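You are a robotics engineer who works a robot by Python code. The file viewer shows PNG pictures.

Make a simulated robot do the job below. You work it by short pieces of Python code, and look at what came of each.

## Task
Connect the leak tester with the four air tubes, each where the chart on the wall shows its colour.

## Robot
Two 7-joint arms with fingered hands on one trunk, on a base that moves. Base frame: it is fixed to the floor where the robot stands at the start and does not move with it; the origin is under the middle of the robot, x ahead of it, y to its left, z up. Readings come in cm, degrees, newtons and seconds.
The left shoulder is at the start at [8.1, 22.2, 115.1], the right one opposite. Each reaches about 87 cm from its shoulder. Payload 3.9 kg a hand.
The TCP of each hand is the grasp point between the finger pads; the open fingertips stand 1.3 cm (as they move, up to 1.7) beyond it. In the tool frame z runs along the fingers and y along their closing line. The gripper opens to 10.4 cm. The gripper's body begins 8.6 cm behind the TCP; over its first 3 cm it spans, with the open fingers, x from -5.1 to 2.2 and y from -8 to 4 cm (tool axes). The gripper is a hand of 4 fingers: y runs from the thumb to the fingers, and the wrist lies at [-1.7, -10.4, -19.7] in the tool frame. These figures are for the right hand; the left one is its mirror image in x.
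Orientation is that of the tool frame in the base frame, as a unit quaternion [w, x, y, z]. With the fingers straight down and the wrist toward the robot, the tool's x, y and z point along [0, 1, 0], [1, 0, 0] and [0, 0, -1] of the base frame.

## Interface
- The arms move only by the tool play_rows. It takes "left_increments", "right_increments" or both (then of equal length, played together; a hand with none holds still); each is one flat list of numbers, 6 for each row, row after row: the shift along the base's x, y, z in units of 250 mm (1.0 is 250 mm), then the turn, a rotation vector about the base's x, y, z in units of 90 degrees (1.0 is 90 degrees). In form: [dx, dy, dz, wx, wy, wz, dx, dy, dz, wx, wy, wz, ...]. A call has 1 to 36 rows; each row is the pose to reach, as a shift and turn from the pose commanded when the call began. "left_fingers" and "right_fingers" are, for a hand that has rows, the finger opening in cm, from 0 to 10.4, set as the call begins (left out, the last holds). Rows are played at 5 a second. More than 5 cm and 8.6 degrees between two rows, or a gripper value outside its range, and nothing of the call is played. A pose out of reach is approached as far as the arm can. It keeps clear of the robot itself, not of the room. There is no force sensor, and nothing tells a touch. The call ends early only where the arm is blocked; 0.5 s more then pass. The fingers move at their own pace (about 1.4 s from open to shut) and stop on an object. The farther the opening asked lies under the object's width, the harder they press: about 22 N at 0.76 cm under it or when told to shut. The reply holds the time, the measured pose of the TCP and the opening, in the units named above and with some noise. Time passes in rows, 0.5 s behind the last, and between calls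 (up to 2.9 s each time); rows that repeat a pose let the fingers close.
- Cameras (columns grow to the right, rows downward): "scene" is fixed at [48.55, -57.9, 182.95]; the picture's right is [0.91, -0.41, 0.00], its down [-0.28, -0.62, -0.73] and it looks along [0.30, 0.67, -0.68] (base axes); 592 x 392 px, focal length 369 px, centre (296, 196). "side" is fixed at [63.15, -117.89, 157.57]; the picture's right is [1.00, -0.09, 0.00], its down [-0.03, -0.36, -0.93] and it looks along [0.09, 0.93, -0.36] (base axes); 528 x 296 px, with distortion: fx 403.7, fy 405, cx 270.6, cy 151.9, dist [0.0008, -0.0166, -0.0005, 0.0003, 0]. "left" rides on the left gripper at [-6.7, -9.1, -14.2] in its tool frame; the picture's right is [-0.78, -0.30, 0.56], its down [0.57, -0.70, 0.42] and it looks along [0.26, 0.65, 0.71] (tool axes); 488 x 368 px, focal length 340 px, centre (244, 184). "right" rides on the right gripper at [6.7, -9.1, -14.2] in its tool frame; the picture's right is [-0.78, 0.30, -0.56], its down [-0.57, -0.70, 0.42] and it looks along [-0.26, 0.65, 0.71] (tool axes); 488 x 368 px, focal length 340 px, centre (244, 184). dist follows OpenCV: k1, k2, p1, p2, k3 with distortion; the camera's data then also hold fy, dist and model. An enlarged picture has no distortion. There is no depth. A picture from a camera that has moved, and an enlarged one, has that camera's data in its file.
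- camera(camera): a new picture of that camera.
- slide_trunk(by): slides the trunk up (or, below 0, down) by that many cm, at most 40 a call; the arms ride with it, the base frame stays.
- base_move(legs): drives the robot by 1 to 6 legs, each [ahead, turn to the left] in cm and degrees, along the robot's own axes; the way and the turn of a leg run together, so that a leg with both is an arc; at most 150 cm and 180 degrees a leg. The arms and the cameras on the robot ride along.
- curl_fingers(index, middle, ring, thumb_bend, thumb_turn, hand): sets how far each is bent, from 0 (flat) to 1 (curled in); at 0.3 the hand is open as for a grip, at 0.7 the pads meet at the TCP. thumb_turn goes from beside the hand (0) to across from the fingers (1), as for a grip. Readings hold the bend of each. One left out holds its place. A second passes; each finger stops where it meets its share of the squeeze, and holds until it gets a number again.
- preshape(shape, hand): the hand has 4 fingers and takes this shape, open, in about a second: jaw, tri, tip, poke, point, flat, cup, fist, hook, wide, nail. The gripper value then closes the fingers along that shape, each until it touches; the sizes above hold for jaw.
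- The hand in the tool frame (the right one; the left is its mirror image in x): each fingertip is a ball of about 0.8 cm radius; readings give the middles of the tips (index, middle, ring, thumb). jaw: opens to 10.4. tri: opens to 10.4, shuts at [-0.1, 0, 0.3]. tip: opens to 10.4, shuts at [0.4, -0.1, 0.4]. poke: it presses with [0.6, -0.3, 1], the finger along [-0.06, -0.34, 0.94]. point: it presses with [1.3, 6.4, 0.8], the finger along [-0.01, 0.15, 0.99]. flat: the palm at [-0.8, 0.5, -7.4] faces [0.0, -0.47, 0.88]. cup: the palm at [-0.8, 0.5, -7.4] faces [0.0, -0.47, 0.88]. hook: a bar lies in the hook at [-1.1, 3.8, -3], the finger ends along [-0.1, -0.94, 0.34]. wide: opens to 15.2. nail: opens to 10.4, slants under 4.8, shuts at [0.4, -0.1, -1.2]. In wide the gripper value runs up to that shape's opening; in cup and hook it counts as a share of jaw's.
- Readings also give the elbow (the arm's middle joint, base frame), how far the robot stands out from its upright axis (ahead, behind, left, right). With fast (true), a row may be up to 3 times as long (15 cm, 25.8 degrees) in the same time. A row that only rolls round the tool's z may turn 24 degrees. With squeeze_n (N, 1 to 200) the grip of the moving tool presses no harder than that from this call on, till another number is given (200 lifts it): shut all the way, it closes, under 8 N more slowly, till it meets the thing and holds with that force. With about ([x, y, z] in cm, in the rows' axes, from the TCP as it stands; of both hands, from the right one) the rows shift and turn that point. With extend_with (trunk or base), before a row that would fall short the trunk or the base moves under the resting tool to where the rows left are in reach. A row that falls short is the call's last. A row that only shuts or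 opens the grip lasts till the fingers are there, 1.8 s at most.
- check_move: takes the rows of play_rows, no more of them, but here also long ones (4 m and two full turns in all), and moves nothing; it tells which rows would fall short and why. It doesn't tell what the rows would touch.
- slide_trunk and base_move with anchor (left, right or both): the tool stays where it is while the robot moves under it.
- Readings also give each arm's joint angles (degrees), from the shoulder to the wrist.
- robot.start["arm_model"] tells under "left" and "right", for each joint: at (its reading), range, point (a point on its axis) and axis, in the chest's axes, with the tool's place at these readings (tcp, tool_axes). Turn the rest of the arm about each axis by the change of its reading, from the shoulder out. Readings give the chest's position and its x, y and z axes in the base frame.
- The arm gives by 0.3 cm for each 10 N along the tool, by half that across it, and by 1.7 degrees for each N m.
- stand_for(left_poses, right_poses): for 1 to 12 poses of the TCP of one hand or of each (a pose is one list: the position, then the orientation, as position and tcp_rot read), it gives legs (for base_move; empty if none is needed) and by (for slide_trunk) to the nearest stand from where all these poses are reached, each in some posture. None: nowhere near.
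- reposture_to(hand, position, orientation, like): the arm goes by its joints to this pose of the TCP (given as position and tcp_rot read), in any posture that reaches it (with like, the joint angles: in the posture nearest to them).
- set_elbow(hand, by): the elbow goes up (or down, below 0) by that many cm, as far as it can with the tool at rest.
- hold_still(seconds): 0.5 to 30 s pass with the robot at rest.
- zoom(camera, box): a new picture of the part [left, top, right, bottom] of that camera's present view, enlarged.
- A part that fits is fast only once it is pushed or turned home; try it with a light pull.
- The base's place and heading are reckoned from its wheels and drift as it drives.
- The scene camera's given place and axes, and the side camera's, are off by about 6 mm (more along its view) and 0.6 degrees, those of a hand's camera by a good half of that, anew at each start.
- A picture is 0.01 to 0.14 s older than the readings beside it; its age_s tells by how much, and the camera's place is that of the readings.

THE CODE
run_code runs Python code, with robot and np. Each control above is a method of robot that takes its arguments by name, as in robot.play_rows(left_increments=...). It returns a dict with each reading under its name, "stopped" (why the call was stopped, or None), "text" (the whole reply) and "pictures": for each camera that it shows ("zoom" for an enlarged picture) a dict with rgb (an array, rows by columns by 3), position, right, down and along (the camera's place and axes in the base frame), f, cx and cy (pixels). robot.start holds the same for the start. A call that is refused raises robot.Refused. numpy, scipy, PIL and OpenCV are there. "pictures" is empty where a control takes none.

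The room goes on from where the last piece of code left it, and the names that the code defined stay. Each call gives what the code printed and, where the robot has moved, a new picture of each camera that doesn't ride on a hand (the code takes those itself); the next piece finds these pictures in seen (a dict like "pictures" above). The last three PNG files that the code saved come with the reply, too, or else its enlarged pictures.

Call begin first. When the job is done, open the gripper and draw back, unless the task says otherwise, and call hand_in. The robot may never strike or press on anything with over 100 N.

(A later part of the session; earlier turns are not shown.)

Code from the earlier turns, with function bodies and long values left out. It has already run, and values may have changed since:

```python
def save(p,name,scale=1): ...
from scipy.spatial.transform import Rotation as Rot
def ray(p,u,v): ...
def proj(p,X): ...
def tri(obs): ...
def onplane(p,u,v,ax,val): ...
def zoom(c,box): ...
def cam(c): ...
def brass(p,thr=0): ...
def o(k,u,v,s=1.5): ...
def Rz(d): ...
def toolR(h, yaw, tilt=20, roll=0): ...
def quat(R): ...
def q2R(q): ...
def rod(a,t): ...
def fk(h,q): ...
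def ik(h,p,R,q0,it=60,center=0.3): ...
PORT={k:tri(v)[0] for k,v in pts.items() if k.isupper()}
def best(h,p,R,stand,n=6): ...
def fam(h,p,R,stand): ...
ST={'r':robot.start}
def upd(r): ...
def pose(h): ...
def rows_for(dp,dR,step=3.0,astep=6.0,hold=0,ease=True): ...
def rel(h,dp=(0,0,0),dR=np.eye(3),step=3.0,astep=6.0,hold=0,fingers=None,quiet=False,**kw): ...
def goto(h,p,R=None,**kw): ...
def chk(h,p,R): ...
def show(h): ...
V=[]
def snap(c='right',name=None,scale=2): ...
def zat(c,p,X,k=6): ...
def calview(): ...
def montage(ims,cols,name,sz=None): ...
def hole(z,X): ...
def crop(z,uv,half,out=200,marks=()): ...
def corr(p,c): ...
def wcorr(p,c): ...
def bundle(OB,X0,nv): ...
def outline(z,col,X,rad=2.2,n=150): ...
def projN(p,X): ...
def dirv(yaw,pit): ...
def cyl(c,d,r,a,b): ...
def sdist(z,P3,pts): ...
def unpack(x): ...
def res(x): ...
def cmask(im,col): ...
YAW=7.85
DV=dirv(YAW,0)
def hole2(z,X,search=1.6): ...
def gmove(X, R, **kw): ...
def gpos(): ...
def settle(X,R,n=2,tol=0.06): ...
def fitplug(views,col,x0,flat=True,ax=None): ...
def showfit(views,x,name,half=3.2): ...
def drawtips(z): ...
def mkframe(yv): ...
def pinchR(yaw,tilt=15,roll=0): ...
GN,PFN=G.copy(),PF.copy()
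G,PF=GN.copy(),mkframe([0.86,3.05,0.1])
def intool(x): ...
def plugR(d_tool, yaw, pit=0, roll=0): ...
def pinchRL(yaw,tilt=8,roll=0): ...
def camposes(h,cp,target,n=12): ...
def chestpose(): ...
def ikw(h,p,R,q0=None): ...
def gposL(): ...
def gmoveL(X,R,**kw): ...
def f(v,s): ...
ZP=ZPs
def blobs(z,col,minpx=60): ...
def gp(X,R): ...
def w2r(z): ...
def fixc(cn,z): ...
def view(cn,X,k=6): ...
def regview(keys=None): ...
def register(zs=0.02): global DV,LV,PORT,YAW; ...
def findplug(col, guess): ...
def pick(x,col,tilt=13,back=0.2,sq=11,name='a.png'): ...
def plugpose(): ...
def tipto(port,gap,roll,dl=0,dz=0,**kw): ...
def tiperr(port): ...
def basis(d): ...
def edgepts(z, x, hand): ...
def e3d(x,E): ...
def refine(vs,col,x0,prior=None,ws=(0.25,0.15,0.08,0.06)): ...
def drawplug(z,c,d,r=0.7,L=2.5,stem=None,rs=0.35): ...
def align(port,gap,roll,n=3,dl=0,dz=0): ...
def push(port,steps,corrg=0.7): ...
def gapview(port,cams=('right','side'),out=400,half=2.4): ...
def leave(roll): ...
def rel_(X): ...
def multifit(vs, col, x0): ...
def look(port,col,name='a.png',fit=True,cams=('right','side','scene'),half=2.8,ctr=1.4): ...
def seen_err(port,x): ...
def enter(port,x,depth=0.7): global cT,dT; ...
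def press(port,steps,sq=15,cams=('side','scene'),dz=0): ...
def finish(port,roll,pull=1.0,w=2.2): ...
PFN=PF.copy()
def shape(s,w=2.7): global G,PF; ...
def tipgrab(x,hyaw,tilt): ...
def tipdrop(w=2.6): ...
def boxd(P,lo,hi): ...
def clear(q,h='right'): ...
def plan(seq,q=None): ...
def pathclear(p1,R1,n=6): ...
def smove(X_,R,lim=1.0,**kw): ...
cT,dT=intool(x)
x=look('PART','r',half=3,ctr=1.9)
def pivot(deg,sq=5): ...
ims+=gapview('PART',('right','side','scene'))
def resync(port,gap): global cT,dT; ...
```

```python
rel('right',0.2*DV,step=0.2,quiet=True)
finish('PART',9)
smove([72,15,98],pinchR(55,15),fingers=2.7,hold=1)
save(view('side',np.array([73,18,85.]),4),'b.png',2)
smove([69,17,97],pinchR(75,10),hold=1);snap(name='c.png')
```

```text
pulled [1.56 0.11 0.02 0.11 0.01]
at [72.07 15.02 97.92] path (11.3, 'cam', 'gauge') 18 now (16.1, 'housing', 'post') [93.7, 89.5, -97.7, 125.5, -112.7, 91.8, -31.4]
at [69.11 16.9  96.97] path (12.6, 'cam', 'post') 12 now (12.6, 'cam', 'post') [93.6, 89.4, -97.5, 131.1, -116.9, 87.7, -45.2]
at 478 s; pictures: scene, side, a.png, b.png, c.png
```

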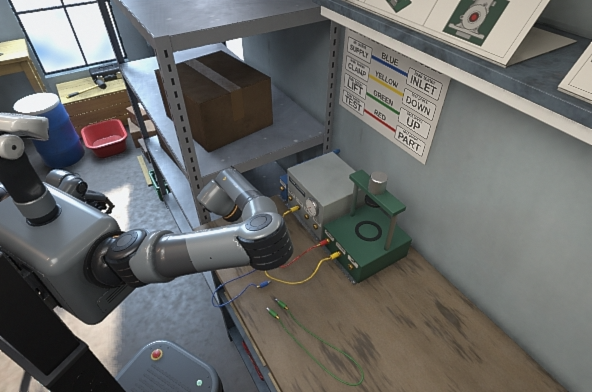

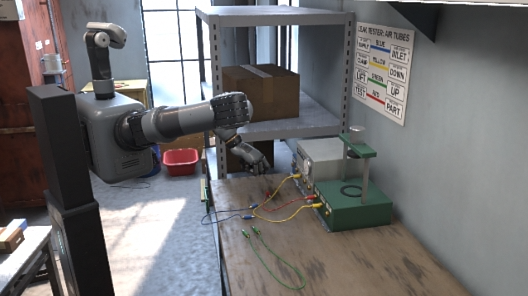

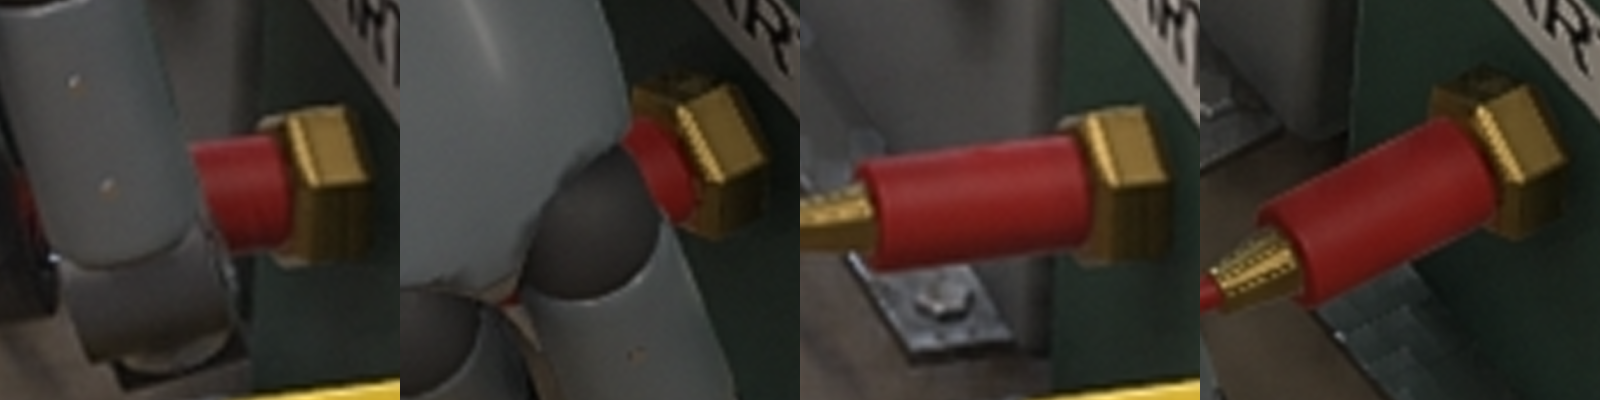

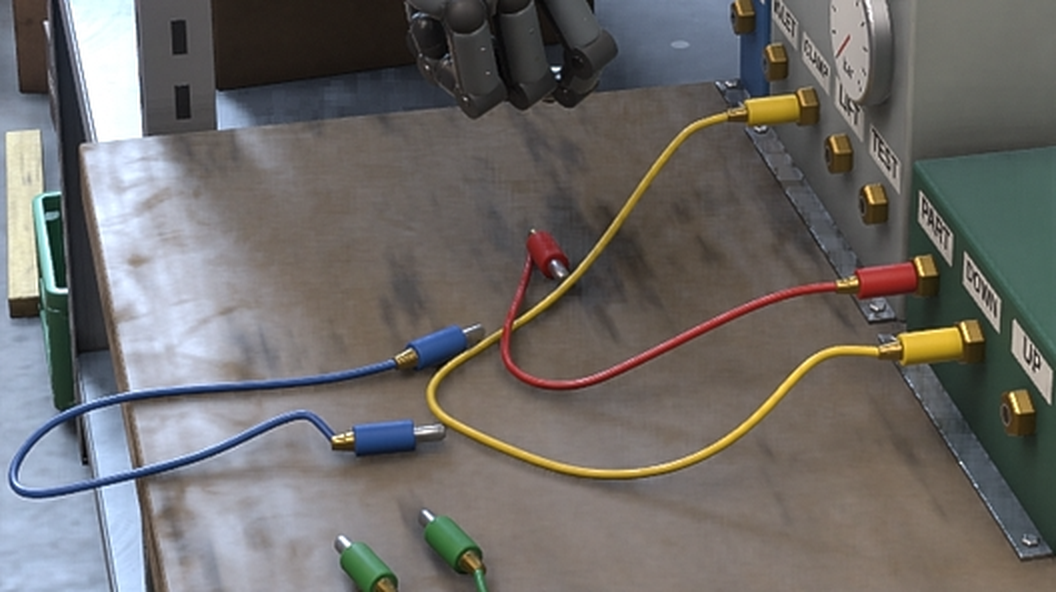

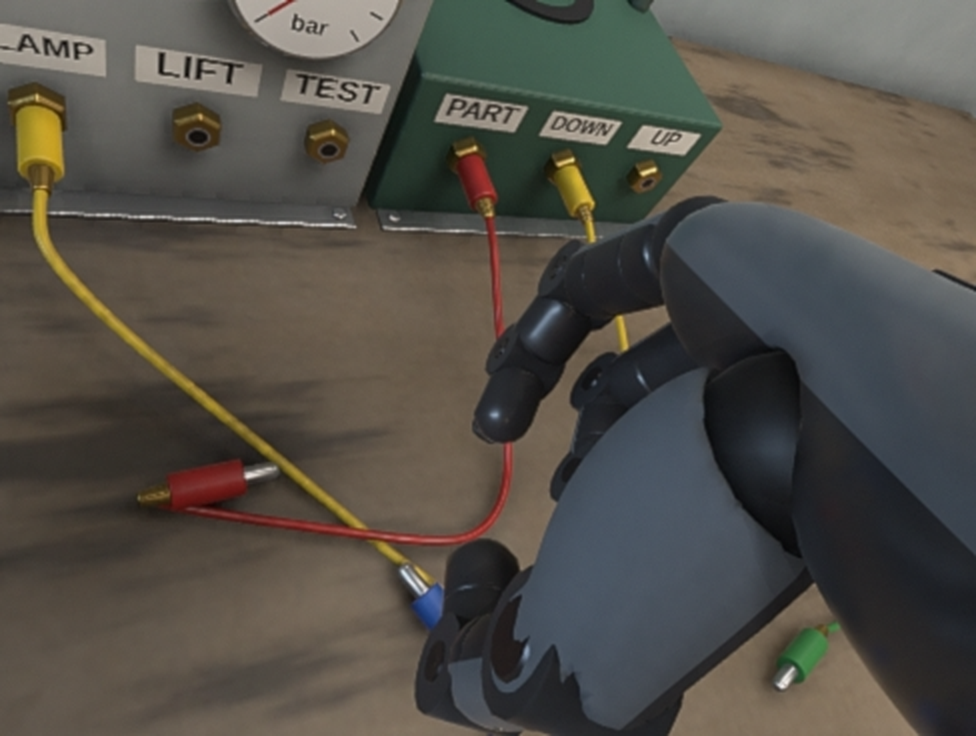

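```python
x,z=findplug('r',[73.3,22,-78]);print(x);showfit([z],x,'a.png')
shape('tip',2.5)
smove([x[0],x[1]-1,90],pinchR(x[3]+180,10),hold=1)
x,z=findplug('r',[x[0],x[1],x[3]]);print(x);showfit([z],x,'b.png')
p0,R0=pose('right');rows=[]
for t in np.arange(1,21)/20:
    R=pinchR(x[3]+180+110*t,10);X_=np.array([x[0]-6*t,x[1]+3*t,87]);rows+=list((X_-R@G-p0)/25)+list(Rot.from_matrix(R@R0.T).as_rotvec()/(np.pi/2))
print(robot.check_move(right_increments=[float(v) for v in rows])['text'])
q=plan([([x[0]-6*t,x[1]+3*t,87],pinchR(x[3]+180+110*t,10)) for t in np.arange(0,11)/10])
```

```text
[ 74.27  22.27  84.82 -76.15   0.01]
tip 2.42 [0.82, 1.88, 0.39] [-0.06, -2.12, 0.37]
at [74.21 21.35 90.14] path (12.6, 'cam', 'post') 14 now (13.1, 'cam', 'post') [87.0, 88.2, -100.2, 121.0, -127.2, 61.4, -71.1]
[ 74.27  22.29  84.82 -77.07   0.02]
right hand would fall short: row 13, 14, 15, 16, 17, 18, 19, 20 (row 13: joint 7 at its end (1 is at the shoulder); short by 0.4 cm and 8.0 degrees; another posture of the arm reaches the last pose; with extend_with the robot looks for a place from which the rows are in reach)
right fingertips at the last pose, as now bent (base frame): [[67.3, 27.1, 86.9], [70.5, 25.9, 91.6], [72.5, 26.1, 92.0], [69.2, 23.5, 87.0]]
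[74.3 22.3 87. ] err 0.0 margin 25 [  69.   84.  -84.  118. -132.   65.  -71.] [(12.2, 'cam', 'post'), (14.2, 'housing', 'table'), (14.5, 'cam', 'board')]
[73.7 22.6 87. ] err 0.0 margin 25 [  61.   87.  -76.  119. -132.   58.  -83.] [(13.1, 'cam', 'post'), (14.2, 'housing', 'table'), (15.8, 'cam', 'board')]
[73.1 22.9 87. ] err 0.0 margin 25 [  56.   89.  -71.  118. -129.   50.  -97.] [(14.2, 'housing', 'table'), (14.4, 'cam', 'post'), (16.1, 'housing', 'gauge')]
[72.5 23.2 87. ] err 0.0 margin 27 [  55.   90.  -72.  116. -122.   41. -112.] [(14.2, 'housing', 'table'), (15.2, 'cap', 'gauge'), (15.2, 'fore', 'gauge')]
[71.9 23.5 87. ] err 0.0 margin 30 [  59.   91.  -79.  113. -112.   32. -130.] [(13.6, 'cap', 'gauge'), (13.6, 'fore', 'gauge'), (14.2, 'housing', 'table')]
[71.3 23.8 87. ] err 0.0 margin 16 [  58.   91.  -80.  110.  -96.   27. -156.] [(12.0, 'cap', 'gauge'), (12.0, 'fore', 'gauge'), (12.9, 'cap', 'tester')]
[70.7 24.1 87. ] err 3.1 margin 0 [  30.   84.  -47.  106.  -88.   37. -172.] [(10.7, 'cap', 'gauge'), (10.7, 'fore', 'gauge'), (11.6, 'cap', 'tester')]
[70.1 24.4 87. ] err 9.9 margin 0 [  18.   71.  -29.  101.  -89.   51. -172.] [(9.0, 'cap', 'gauge'), (9.0, 'fore', 'gauge'), (9.9, 'cap', 'tester')]
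[69.5 24.7 87. ] err 15.4 margin 0 [  19.   63.  -23.   95.  -89.   62. -172.] [(7.0, 'cap', 'gauge'), (7.0, 'fore', 'gauge'), (7.9, 'cap', 'tester')]
[68.9 25.  87. ] err 20.0 margin 0 [  22.   57.  -22.   90.  -89.   71. -172.] [(4.9, 'cap', 'gauge'), (4.9, 'fore', 'gauge'), (5.9, 'cap', 'tester')]
[68.3 25.3 87. ] err 24.2 margin 0 [  26.   52.  -23.   84.  -89.   78. -172.] [(3.0, 'cap', 'gauge'), (3.1, 'fore', 'gauge'), (4.3, 'cap', 'tester')]
at 483 s; pictures: scene, side, a.png, b.png
```

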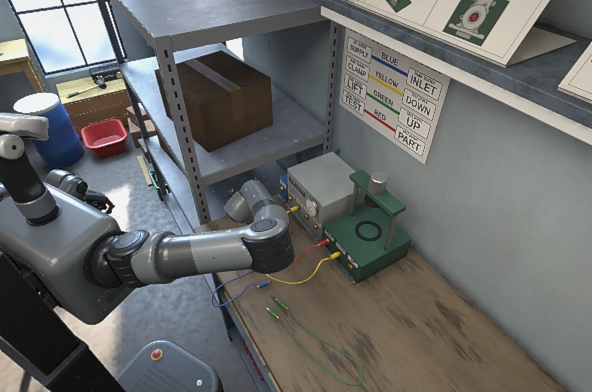

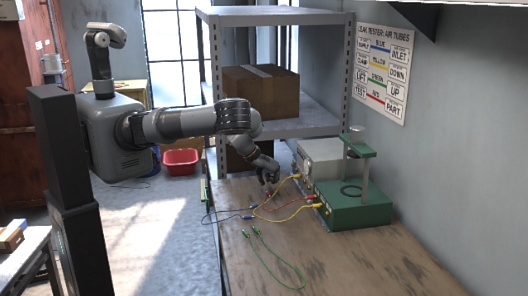

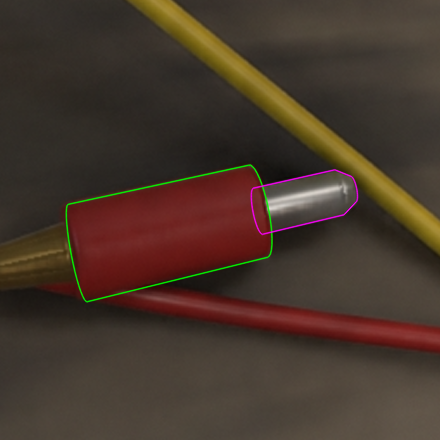

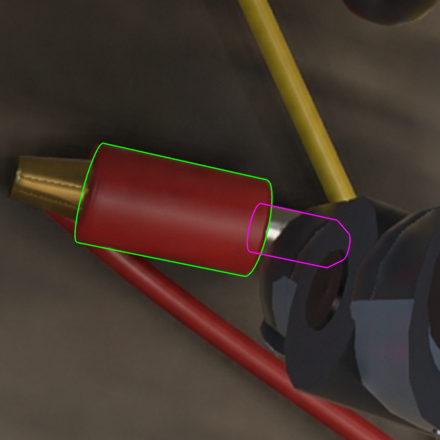

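```python
q=plan([([x[0],x[1],90],pinchR(115,10)),([79,17,90],pinchR(150,10)),([79,17,85.3],pinchR(155,10)),([79,17,85.3],pinchR(160,10))])
Gs,PFs=G,PF;G,PF=GN,PFN
for X_,yw in (([79,17,ZP],-22),([77,16.5,ZP],-22),([76,16,ZP],-22),([79,17,ZP],0),([79,17,ZP],15)):plan([(X_,pinchR(yw,13))],[80,70,-98,90,-85,95,15])
G,PF=Gs,PFs
pp=fixc('right',V[-1])
for uv in [(42,230),(120,330),(200,400),(280,465),(370,535),(430,585)]:print('yellow',onplane(pp,uv[0]/2,uv[1]/2,2,84.4))
for uv in [(250,519),(370,535),(460,540),(505,490),(502,350),(492,240)]:print('red',onplane(pp,uv[0]/2,uv[1]/2,2,84.4))
```

```text
[74.3 22.3 90. ] err 0.0 margin 24 [  66.   91.  -78.  119. -126.   57.  -88.] [(13.8, 'cam', 'post'), (16.5, 'housing', 'gauge'), (16.7, 'cam', 'board')]
[79 17 90] err 0.1 margin 0 [  24.   95.  -42.  101.  -82.   33. -172.] [(10.1, 'housing', 'gauge'), (10.9, 'housing', 'tester'), (14.1, 'housing', 'press')]
[79.  17.  85.3] err 4.3 margin 0 [  10.   81.  -26.   95.  -89.   39. -172.] [(8.6, 'housing', 'gauge'), (9.5, 'housing', 'tester'), (10.7, 'housing', 'press')]
[79.  17.  85.3] err 7.9 margin 0 [   7.   74.  -19.   93.  -89.   46. -172.] [(8.0, 'housing', 'gauge'), (8.8, 'housing', 'tester'), (10.0, 'housing', 'press')]
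[79.  17.  84.8] err 0.0 margin 18 [  80.   53. -105.   63.  -78.   97.   10.] [(-1.2, 'cam', 'gauge'), (0.2, 'cap', 'tester'), (0.2, 'fore', 'tester')]
[77.  16.5 84.8] err 0.0 margin 18 [  80.   56. -105.   69.  -78.   96.   14.] [(0.9, 'cam', 'gauge'), (1.4, 'cap', 'gauge'), (1.5, 'fore', 'gauge')]
[76.  16.  84.8] err 0.0 margin 19 [  80.   57. -105.   72.  -78.   96.   16.] [(1.9, 'cam', 'gauge'), (1.9, 'cap', 'gauge'), (2.0, 'fore', 'gauge')]
[79.  17.  84.8] err 0.0 margin 21 [  82.   57. -106.   74.  -90.   93.   -0.] [(2.1, 'cam', 'gauge'), (2.5, 'cam', 'tester'), (3.8, 'cap', 'tester')]
[79.  17.  84.8] err 0.0 margin 24 [  82.   60. -105.   82.  -98.   90.   -8.] [(4.6, 'cam', 'gauge'), (4.6, 'cam', 'tester'), (6.3, 'cap', 'gauge')]
yellow [86.03 28.89 84.4 ]
yellow [81.26 25.66 84.4 ]
yellow [78.13 22.57 84.4 ]
yellow [75.25 19.51 84.4 ]
yellow [72.15 16.06 84.4 ]
yellow [69.95 13.77 84.4 ]
red [73.02 20.7  84.4 ]
red [72.15 16.06 84.4 ]
red [71.73 12.12 84.4 ]
red [73.94  9.44 84.4 ]
red [81.76  7.89 84.4 ]
red [89.54  6.86 84.4 ]
at 483 s; pictures: none, as the robot has not moved
```

```python
rel('right',fingers=2.25,hold=3,quiet=True)
xg=x.copy();xg[:3]-=0.2*dirv(x[3],0)
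v1=tipgrab(xg,x[3]+180,10)
rel('right',[-0.8,0.8,0.8],step=0.5,quiet=True)
smove([70.5,25,86.3],pinchR(157,10),step=0.8,astep=4)
v2=tipdrop();smove([70,20,95],pinchR(90,10),hold=1)
montage([v1['rgb'],v2['rgb']],2,'a.png');save(view('side',np.array([72,20,85.]),4),'b.png',2);snap(name='c.png')
```

```text
down [ 0.03  0.08 -0.18]
0.32 [0.75, 1.02, 0.51] [-0.13, -1.28, 0.29]
at [70.4  24.81 86.3 ] path (11.5, 'cam', 'post') 25 now (12.1, 'cap', 'gauge') [89.0, 86.4, -115.3, 109.7, -98.4, 19.0, -143.2]
at [70.36 20.06 94.97] path (11.5, 'cam', 'post') 14 now (11.5, 'cam', 'post') [100.8, 88.9, -106.0, 129.0, -119.4, 75.8, -57.0]
at 502 s; pictures: scene, side, a.png, b.png, c.png
```

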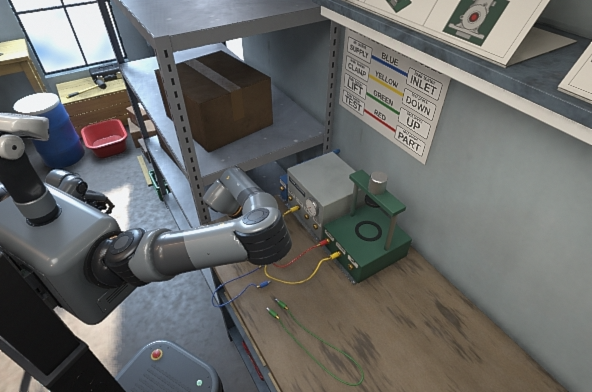

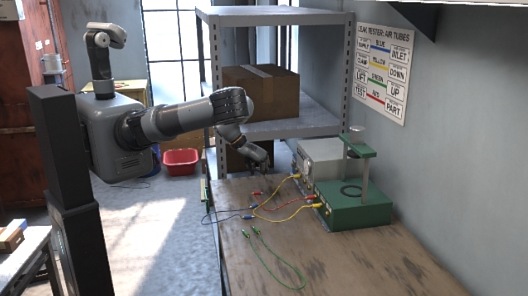

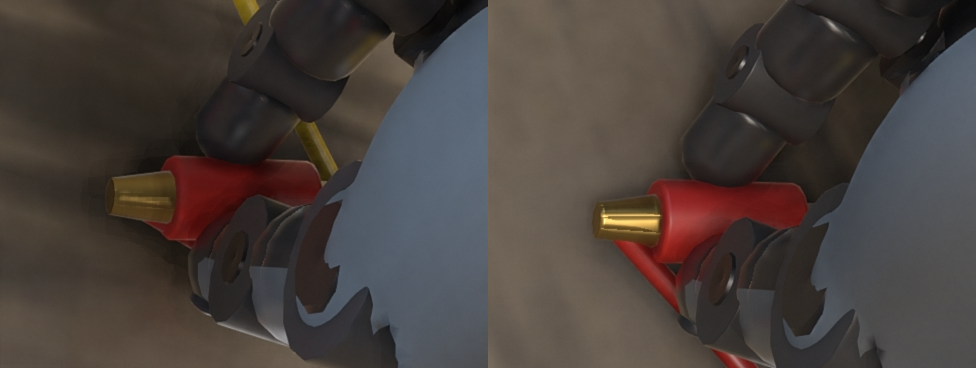

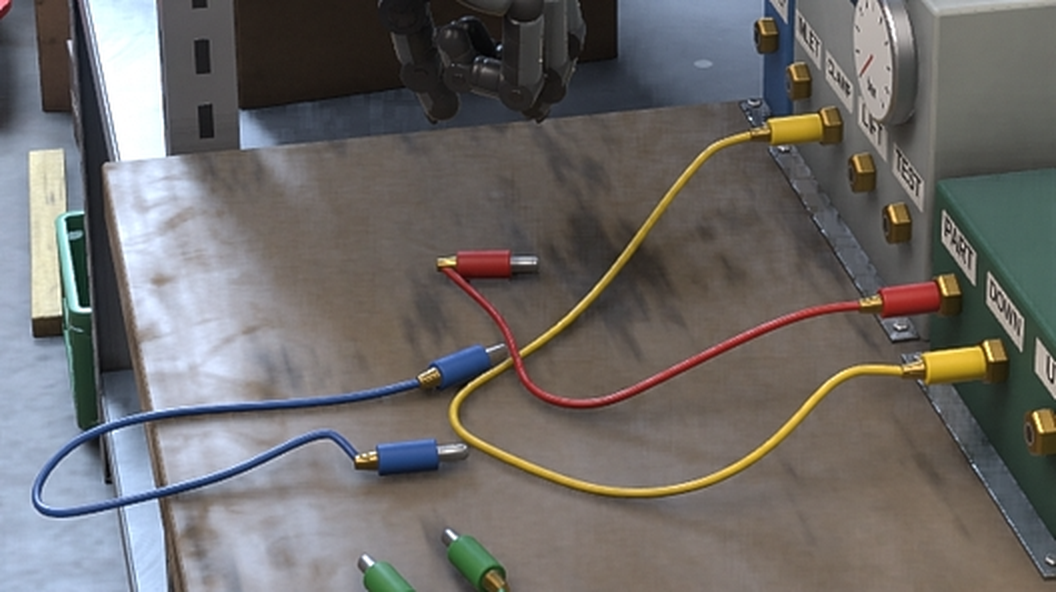

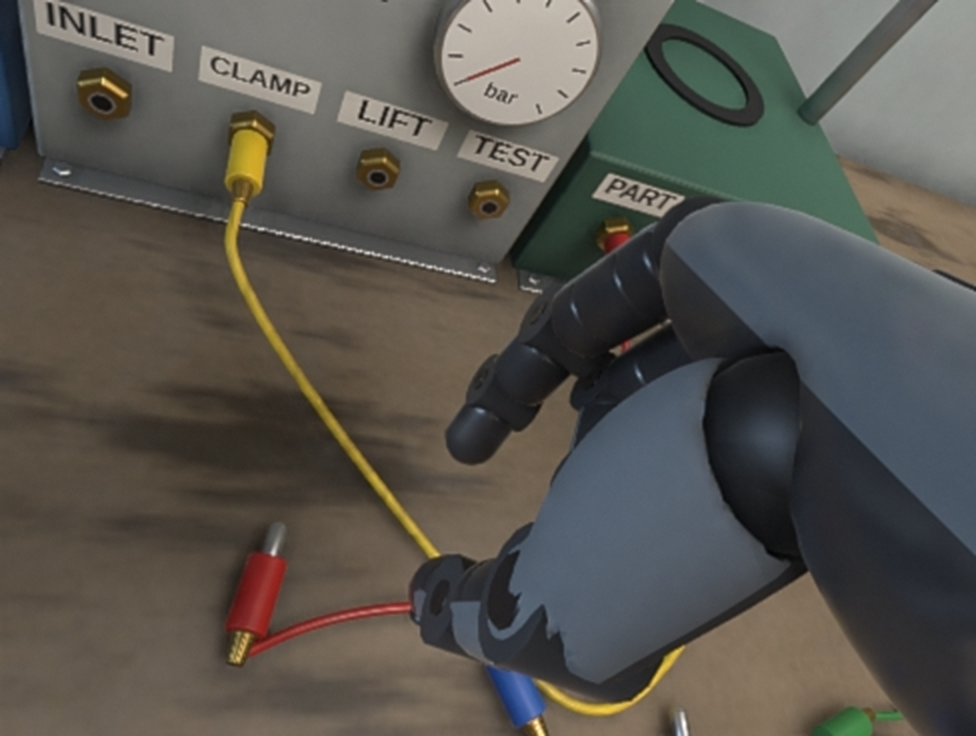

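```python
x,z=findplug('r',[70.8,24.8,-6]);print(x)
smove([72,21,93],pinchR(30,12));smove([x[0],x[1],90],pinchR(x[3],12),hold=1,fingers=2.35)
x,z=findplug('r',[x[0],x[1],x[3]]);print(x);showfit([z],x,'b.png')
xg=x.copy();xg[:3]+=0.3*dirv(x[3],0)
v1=tipgrab(xg,x[3],12)
smove([70.5,26,86.1],pinchR(75,12),step=0.8,astep=4)
v2=tipdrop();smove([70,21,94],pinchR(85,12),hold=1)
montage([v1['rgb'],v2['rgb']],2,'a.png');snap(name='c.png')
```

```text
[70.09 23.72 84.82 -3.82  0.  ]
at [71.77 21.09 92.69] path (6.0, 'housing', 'post') 18 now (5.9, 'housing', 'post') [93.1, 64.7, -101.1, 102.5, -97.2, 99.5, -8.7]
at [70.09 23.63 90.15] path (4.2, 'housing', 'post') 16 now (4.7, 'housing', 'post') [86.4, 52.7, -97.9, 83.7, -82.5, 104.0, 16.6]
[70.07 23.77 84.82 -3.98 -0.01]
down [-0.05 -0.1   0.06]
0.62 [0.84, 1.0, 0.51] [-0.09, -1.4, 0.29]
at [70.44 26.04 86.08] path (2.1, 'housing', 'post') 18 now (5.7, 'cam', 'post') [94.1, 61.8, -109.4, 111.5, -119.2, 78.3, -31.2]
at [70.08 21.38 94.23] path (6.5, 'cam', 'post') 16 now (10.3, 'cam', 'post') [103.1, 83.7, -109.3, 127.0, -118.4, 76.4, -48.1]
at 522 s; pictures: scene, side, b.png, a.png, c.png
```

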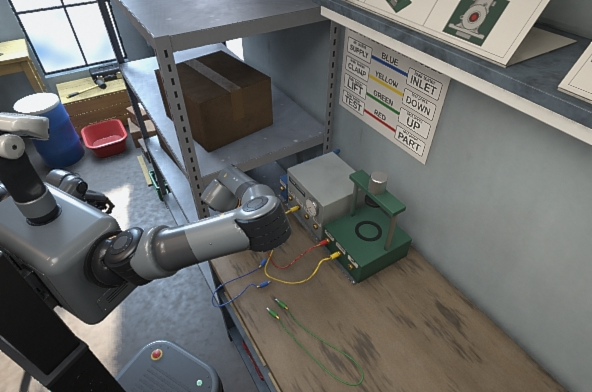

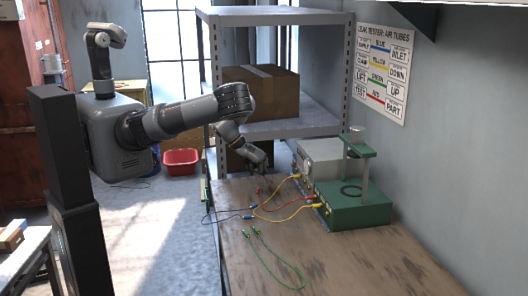

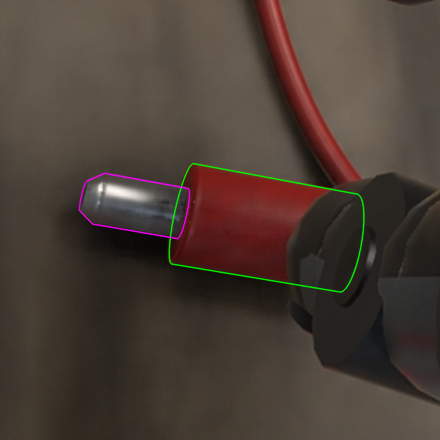

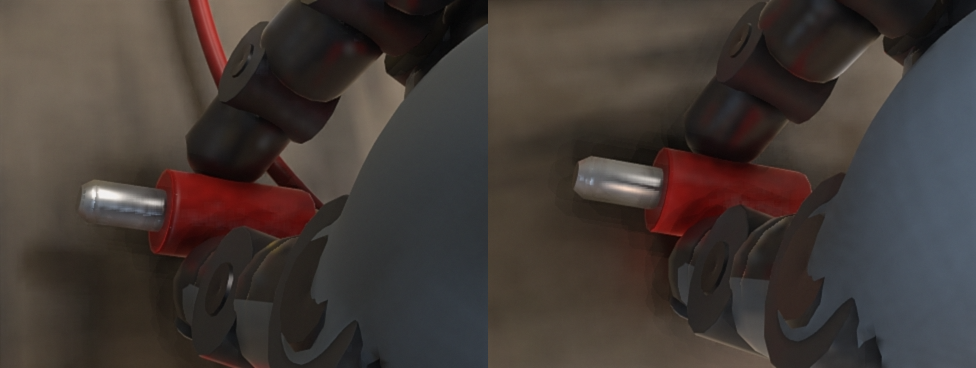

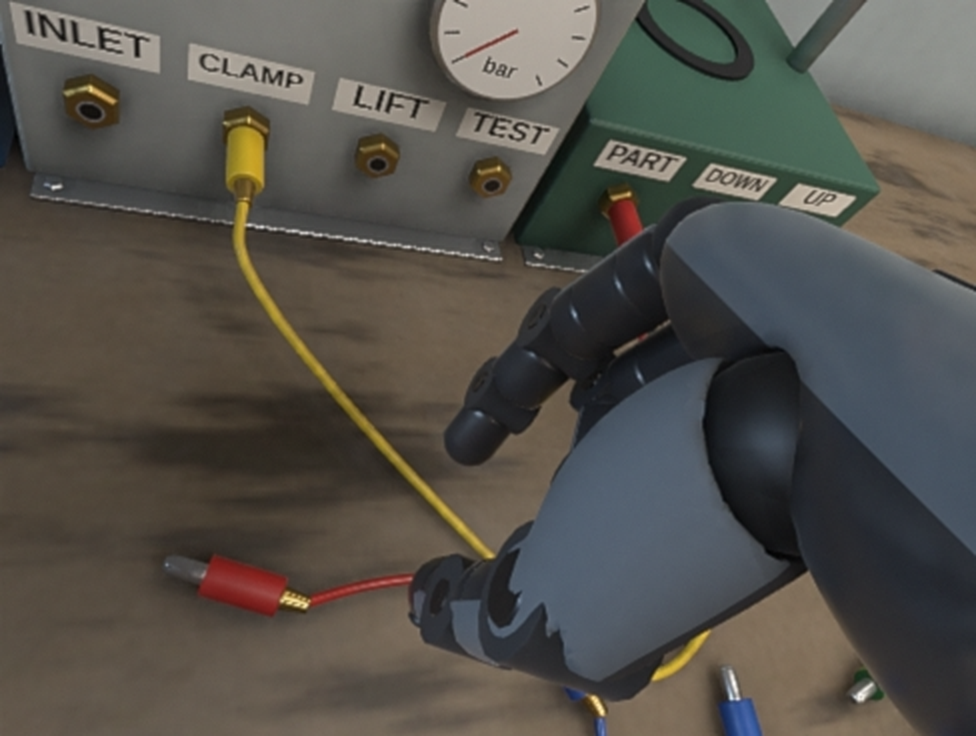

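```python
x,z=findplug('r',[70.3,25.8,75]);print(x)
shape('nail',2.7)
smove([x[0],x[1]-0.5,90],pinchR(x[3],13),hold=1)
x,z=findplug('r',[x[0],x[1],x[3]]);print(x)
xx=pick(x,'r',tilt=13,back=0.5,name='b.png')
z=view('right',gpos()+0.8*dirv(x[3],0),3);xr=refine([z],'r',xx);print(xr,intool(xr));cT,dT=intool(xr)
smove(gpos()+[1,0,5],pose('right')[1],step=1)
smove([79,22,93],plugR(dT,35,0,5),step=1.2,astep=4)
tipto('TEST',5,8,dz=2,step=1.2,astep=4,quiet=True);tipto('TEST',2.8,8,step=1,hold=2,quiet=True);print(clear(ST['r']['right_joint angles']))
x=look('TEST','r',half=4,ctr=2.6);save(view('side',gpos()+[0,0,5],5),'c.png',2)
```

```text
[70.31 25.84 84.82 77.42  0.01]
nail 2.69 [0.91, 1.97, -1.26] [-0.04, -2.16, -1.4]
at [70.22 25.2  89.95] path (6.2, 'cam', 'post') 18 now (6.2, 'cam', 'post') [96.4, 65.8, -109.3, 115.5, -119.9, 77.9, -33.6]
[70.17 25.82 84.82 77.52 -0.  ]
pick [ 0.01 -0.08  1.28]
down [0.04 0.02 0.11]
held [69.84 25.86 86.17 78.23 -4.49] (array([ 0.83, -0.51, -1.04]), array([ 0.91, -0.28,  0.31])) 0.71 [0.77, 0.88, -1.08] [0.1, -1.42, -1.33]
[69.87 25.86 86.13 79.84 -1.52] (array([ 0.84, -0.49, -1.01]), array([ 0.91, -0.31,  0.26]))
at [71.35 25.25 91.31] path (6.4, 'cam', 'post') 27 now (7.1, 'cam', 'post') [97.9, 68.2, -109.1, 115.0, -118.3, 76.9, -36.3]
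at [78.97 21.88 92.89] path (8.7, 'cam', 'post') 25 now (9.8, 'cam', 'tester') [92.9, 65.5, -104.1, 91.7, -99.3, 88.7, -20.4]
[(3.2, 'cam', 'tester'), (3.5, 'cam', 'gauge'), (5.1, 'housing', 'gauge')]
ray shift 0.37999999999999956
seen tip [-2.69  0.08 -0.17  1.33 -2.9 ] model [-2.73  0.08 -0.21  0.03 -0.11] in tool (array([ 0.94, -0.47, -1.17]), array([ 0.9 , -0.33,  0.31]))
at 543 s; pictures: scene, side, b.png, a.png, c.png
```

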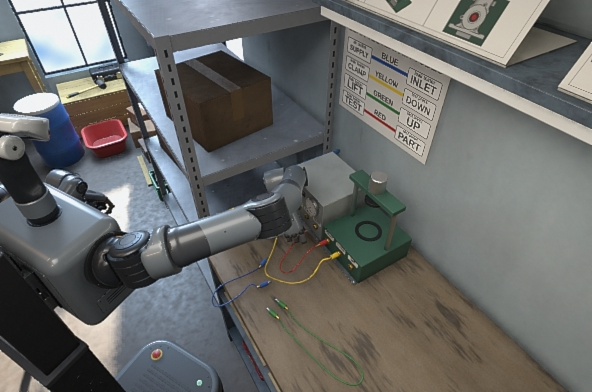

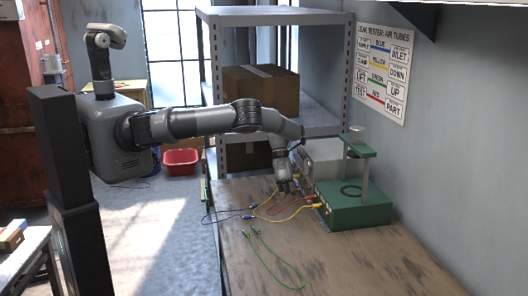

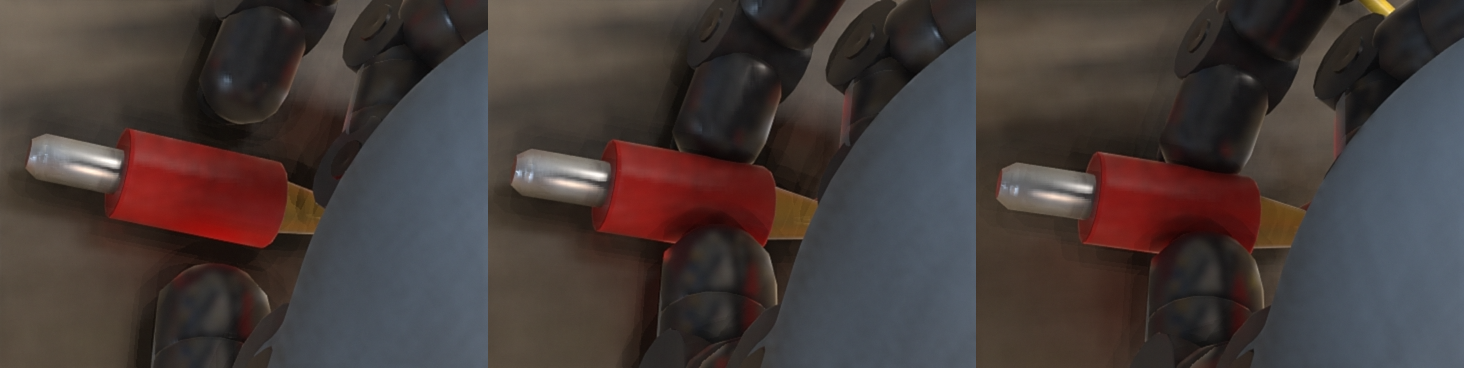

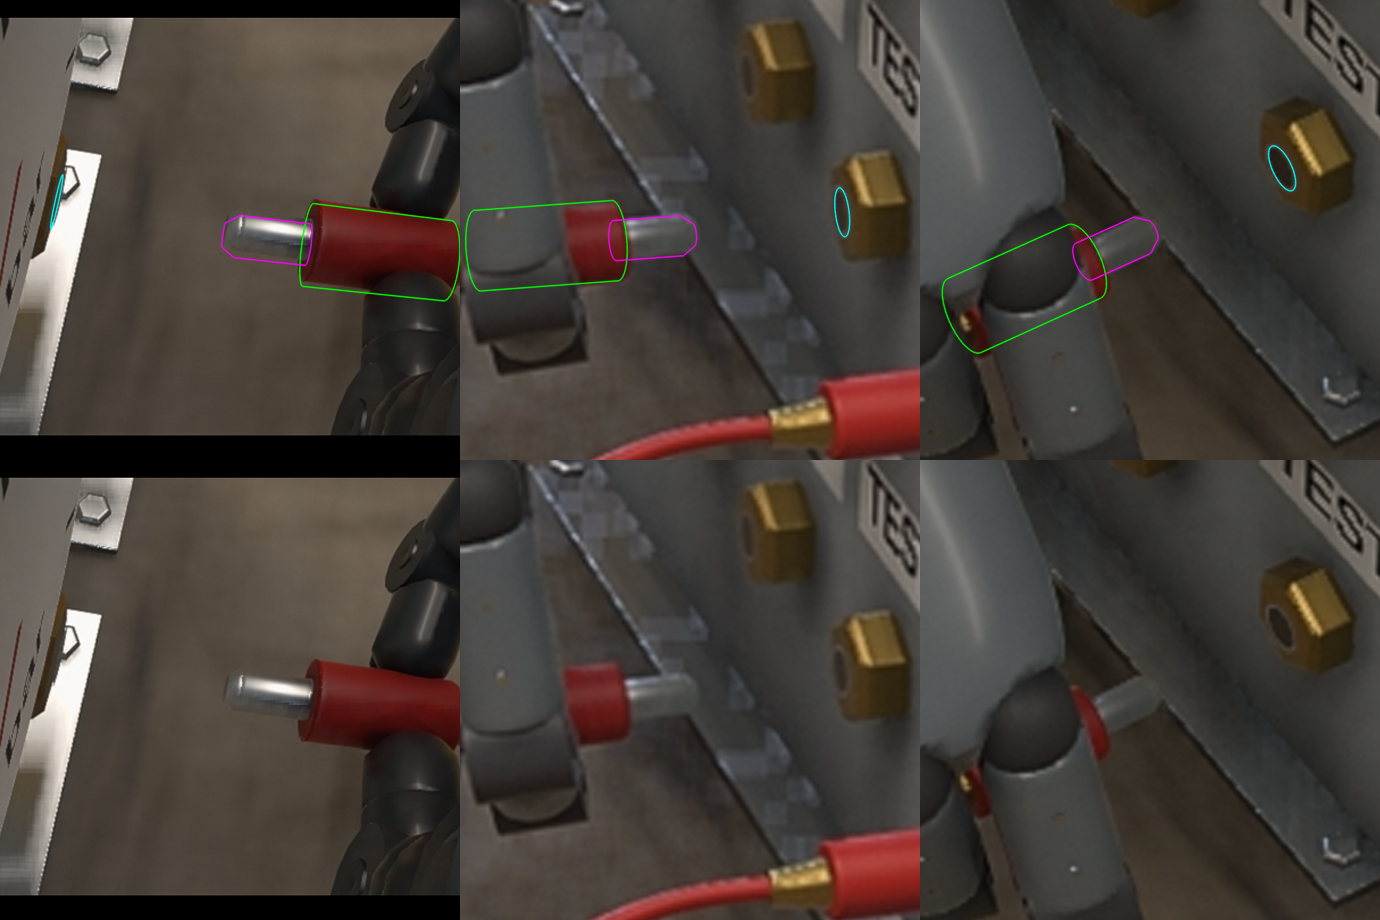

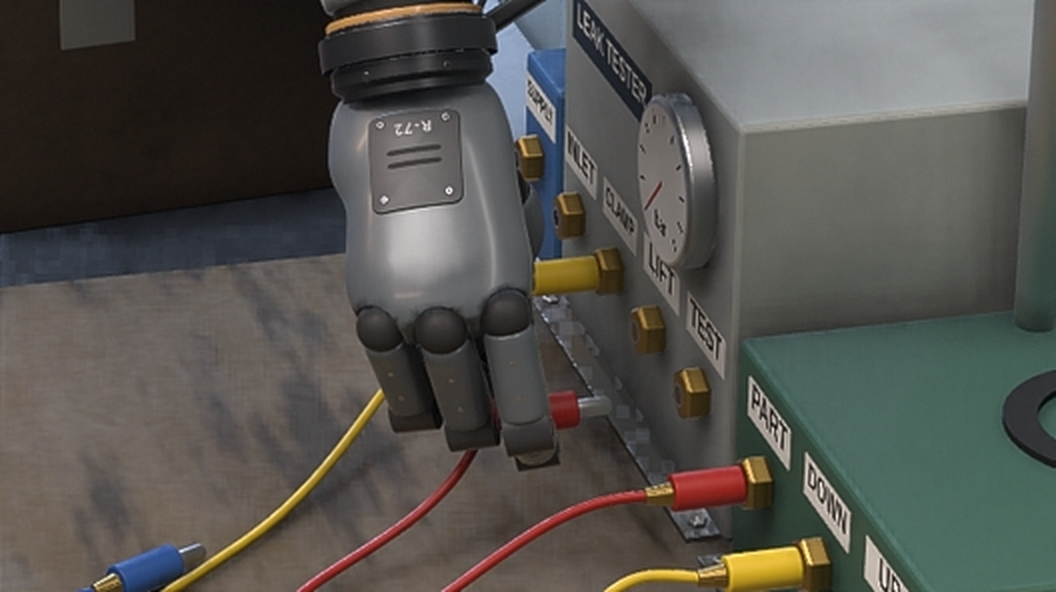

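```python
cT,dT=intool(x);align('TEST',1.3,8);x=look('TEST','r',half=3,ctr=1.9);print(clear(ST['r']['right_joint angles']))
```

```text
tip [-1.26 -0.02  0.02  0.24 -0.07]
ray shift -0.18000000000000016
seen tip [-1.23 -0.11 -0.4  -4.45 -8.48] model [-1.26 -0.02  0.02  0.24 -0.07] in tool (array([ 0.95, -0.61, -1.12]), array([ 0.87, -0.22,  0.43]))
[(3.2, 'cam', 'tester'), (3.7, 'cam', 'gauge'), (4.1, 'housing', 'gauge')]
at 544 s; pictures: scene, side, a.png
```

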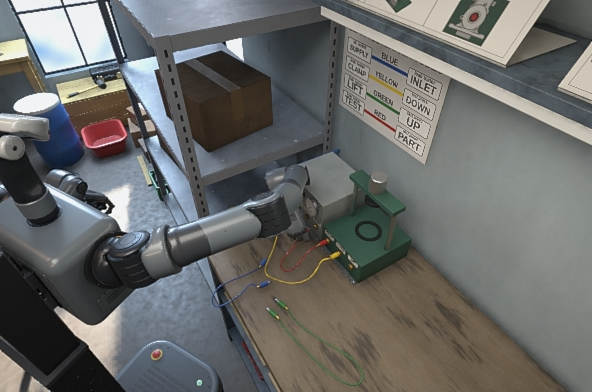

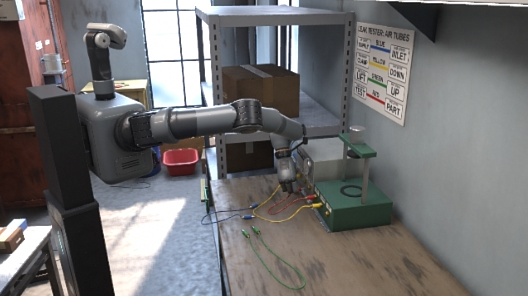

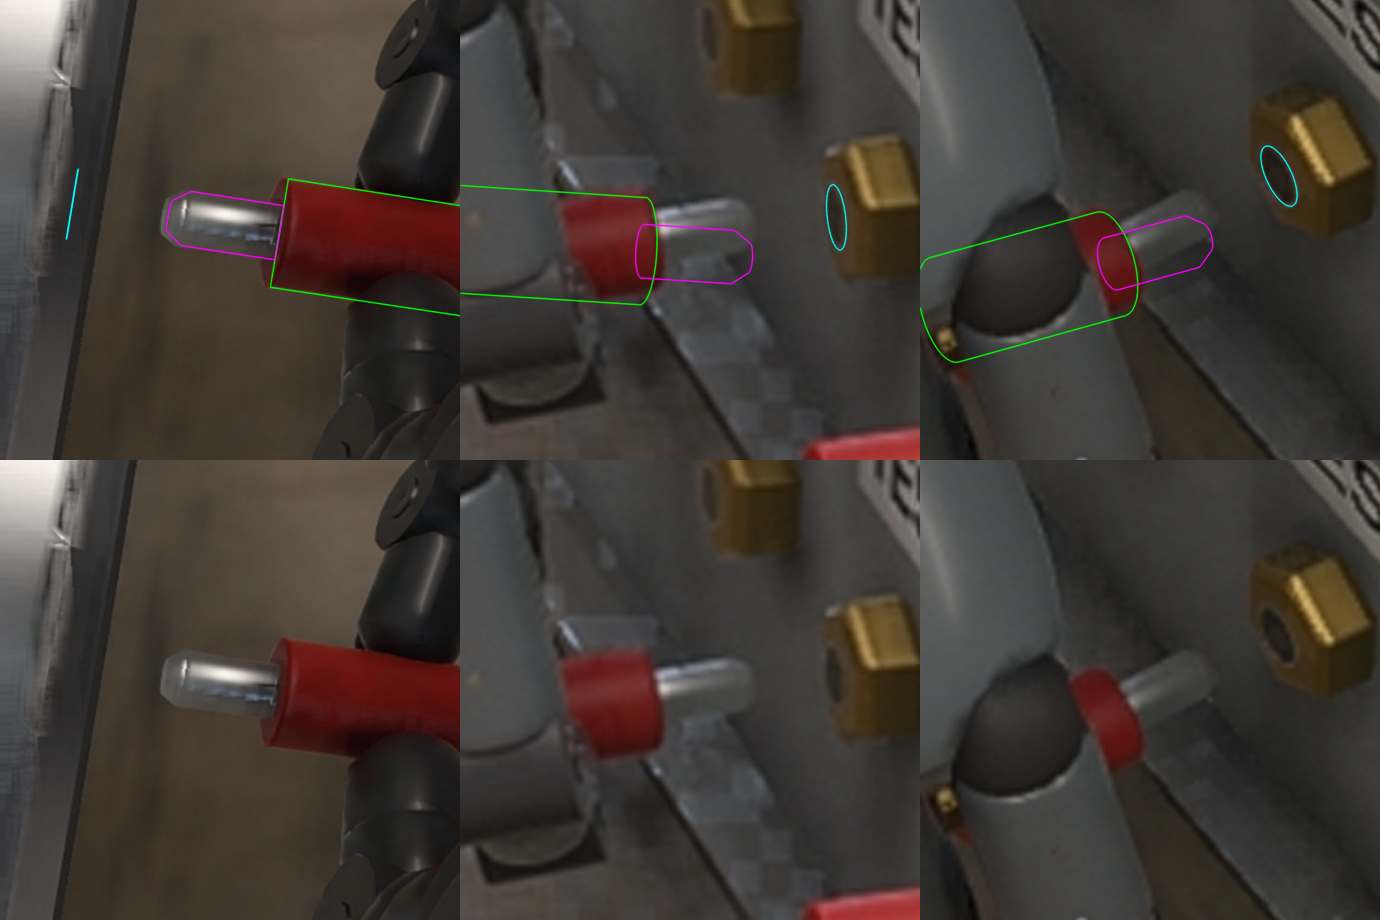

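```python
x=look('TEST','r',half=3,ctr=1.9,fit=False)
```

```text
seen tip [-1.26 -0.02  0.02  0.24 -0.07] model [-1.26 -0.02  0.02  0.24 -0.07] in tool (array([ 0.94, -0.47, -1.17]), array([ 0.9 , -0.33,  0.31]))
at 544 s; pictures: a.png
```

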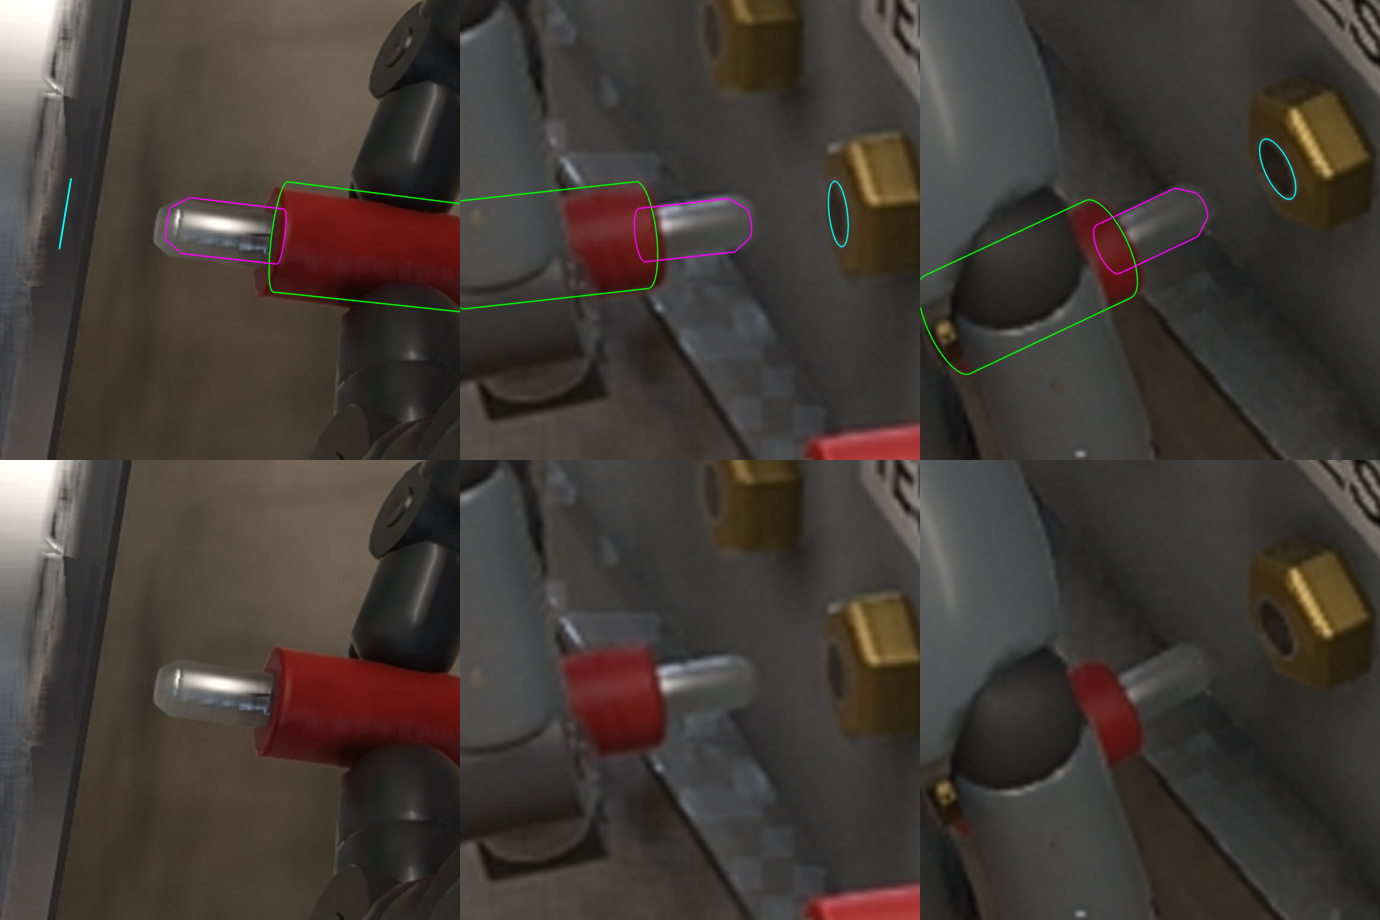

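```python
x[2]+=0.05;x[:3]+=0.1*DV
enter('TEST',x,0.75)
ims=gapview('TEST',('side','scene'));pivot(9);ims+=gapview('TEST',('side','scene'));montage(ims,4,'b.png')
montage([view('side',gpos()+[0,0,5],6)['rgb'],view('scene',gpos()+[0,0,5],6)['rgb']],2,'c.png',(740,450))
```

```text
[-0.24 -0.11  0.01  0.24 -0.07]
[ 0.59  0.02 -0.12  0.24 -0.07] [0.83, 0.93, -1.22] [0.01, -1.49, -1.35]
z axis [ 0.43  0.14 -0.89] [0.83, 0.93, -1.22] [0.01, -1.49, -1.35]
at 550 s; pictures: scene, side, a.png, b.png, c.png
```

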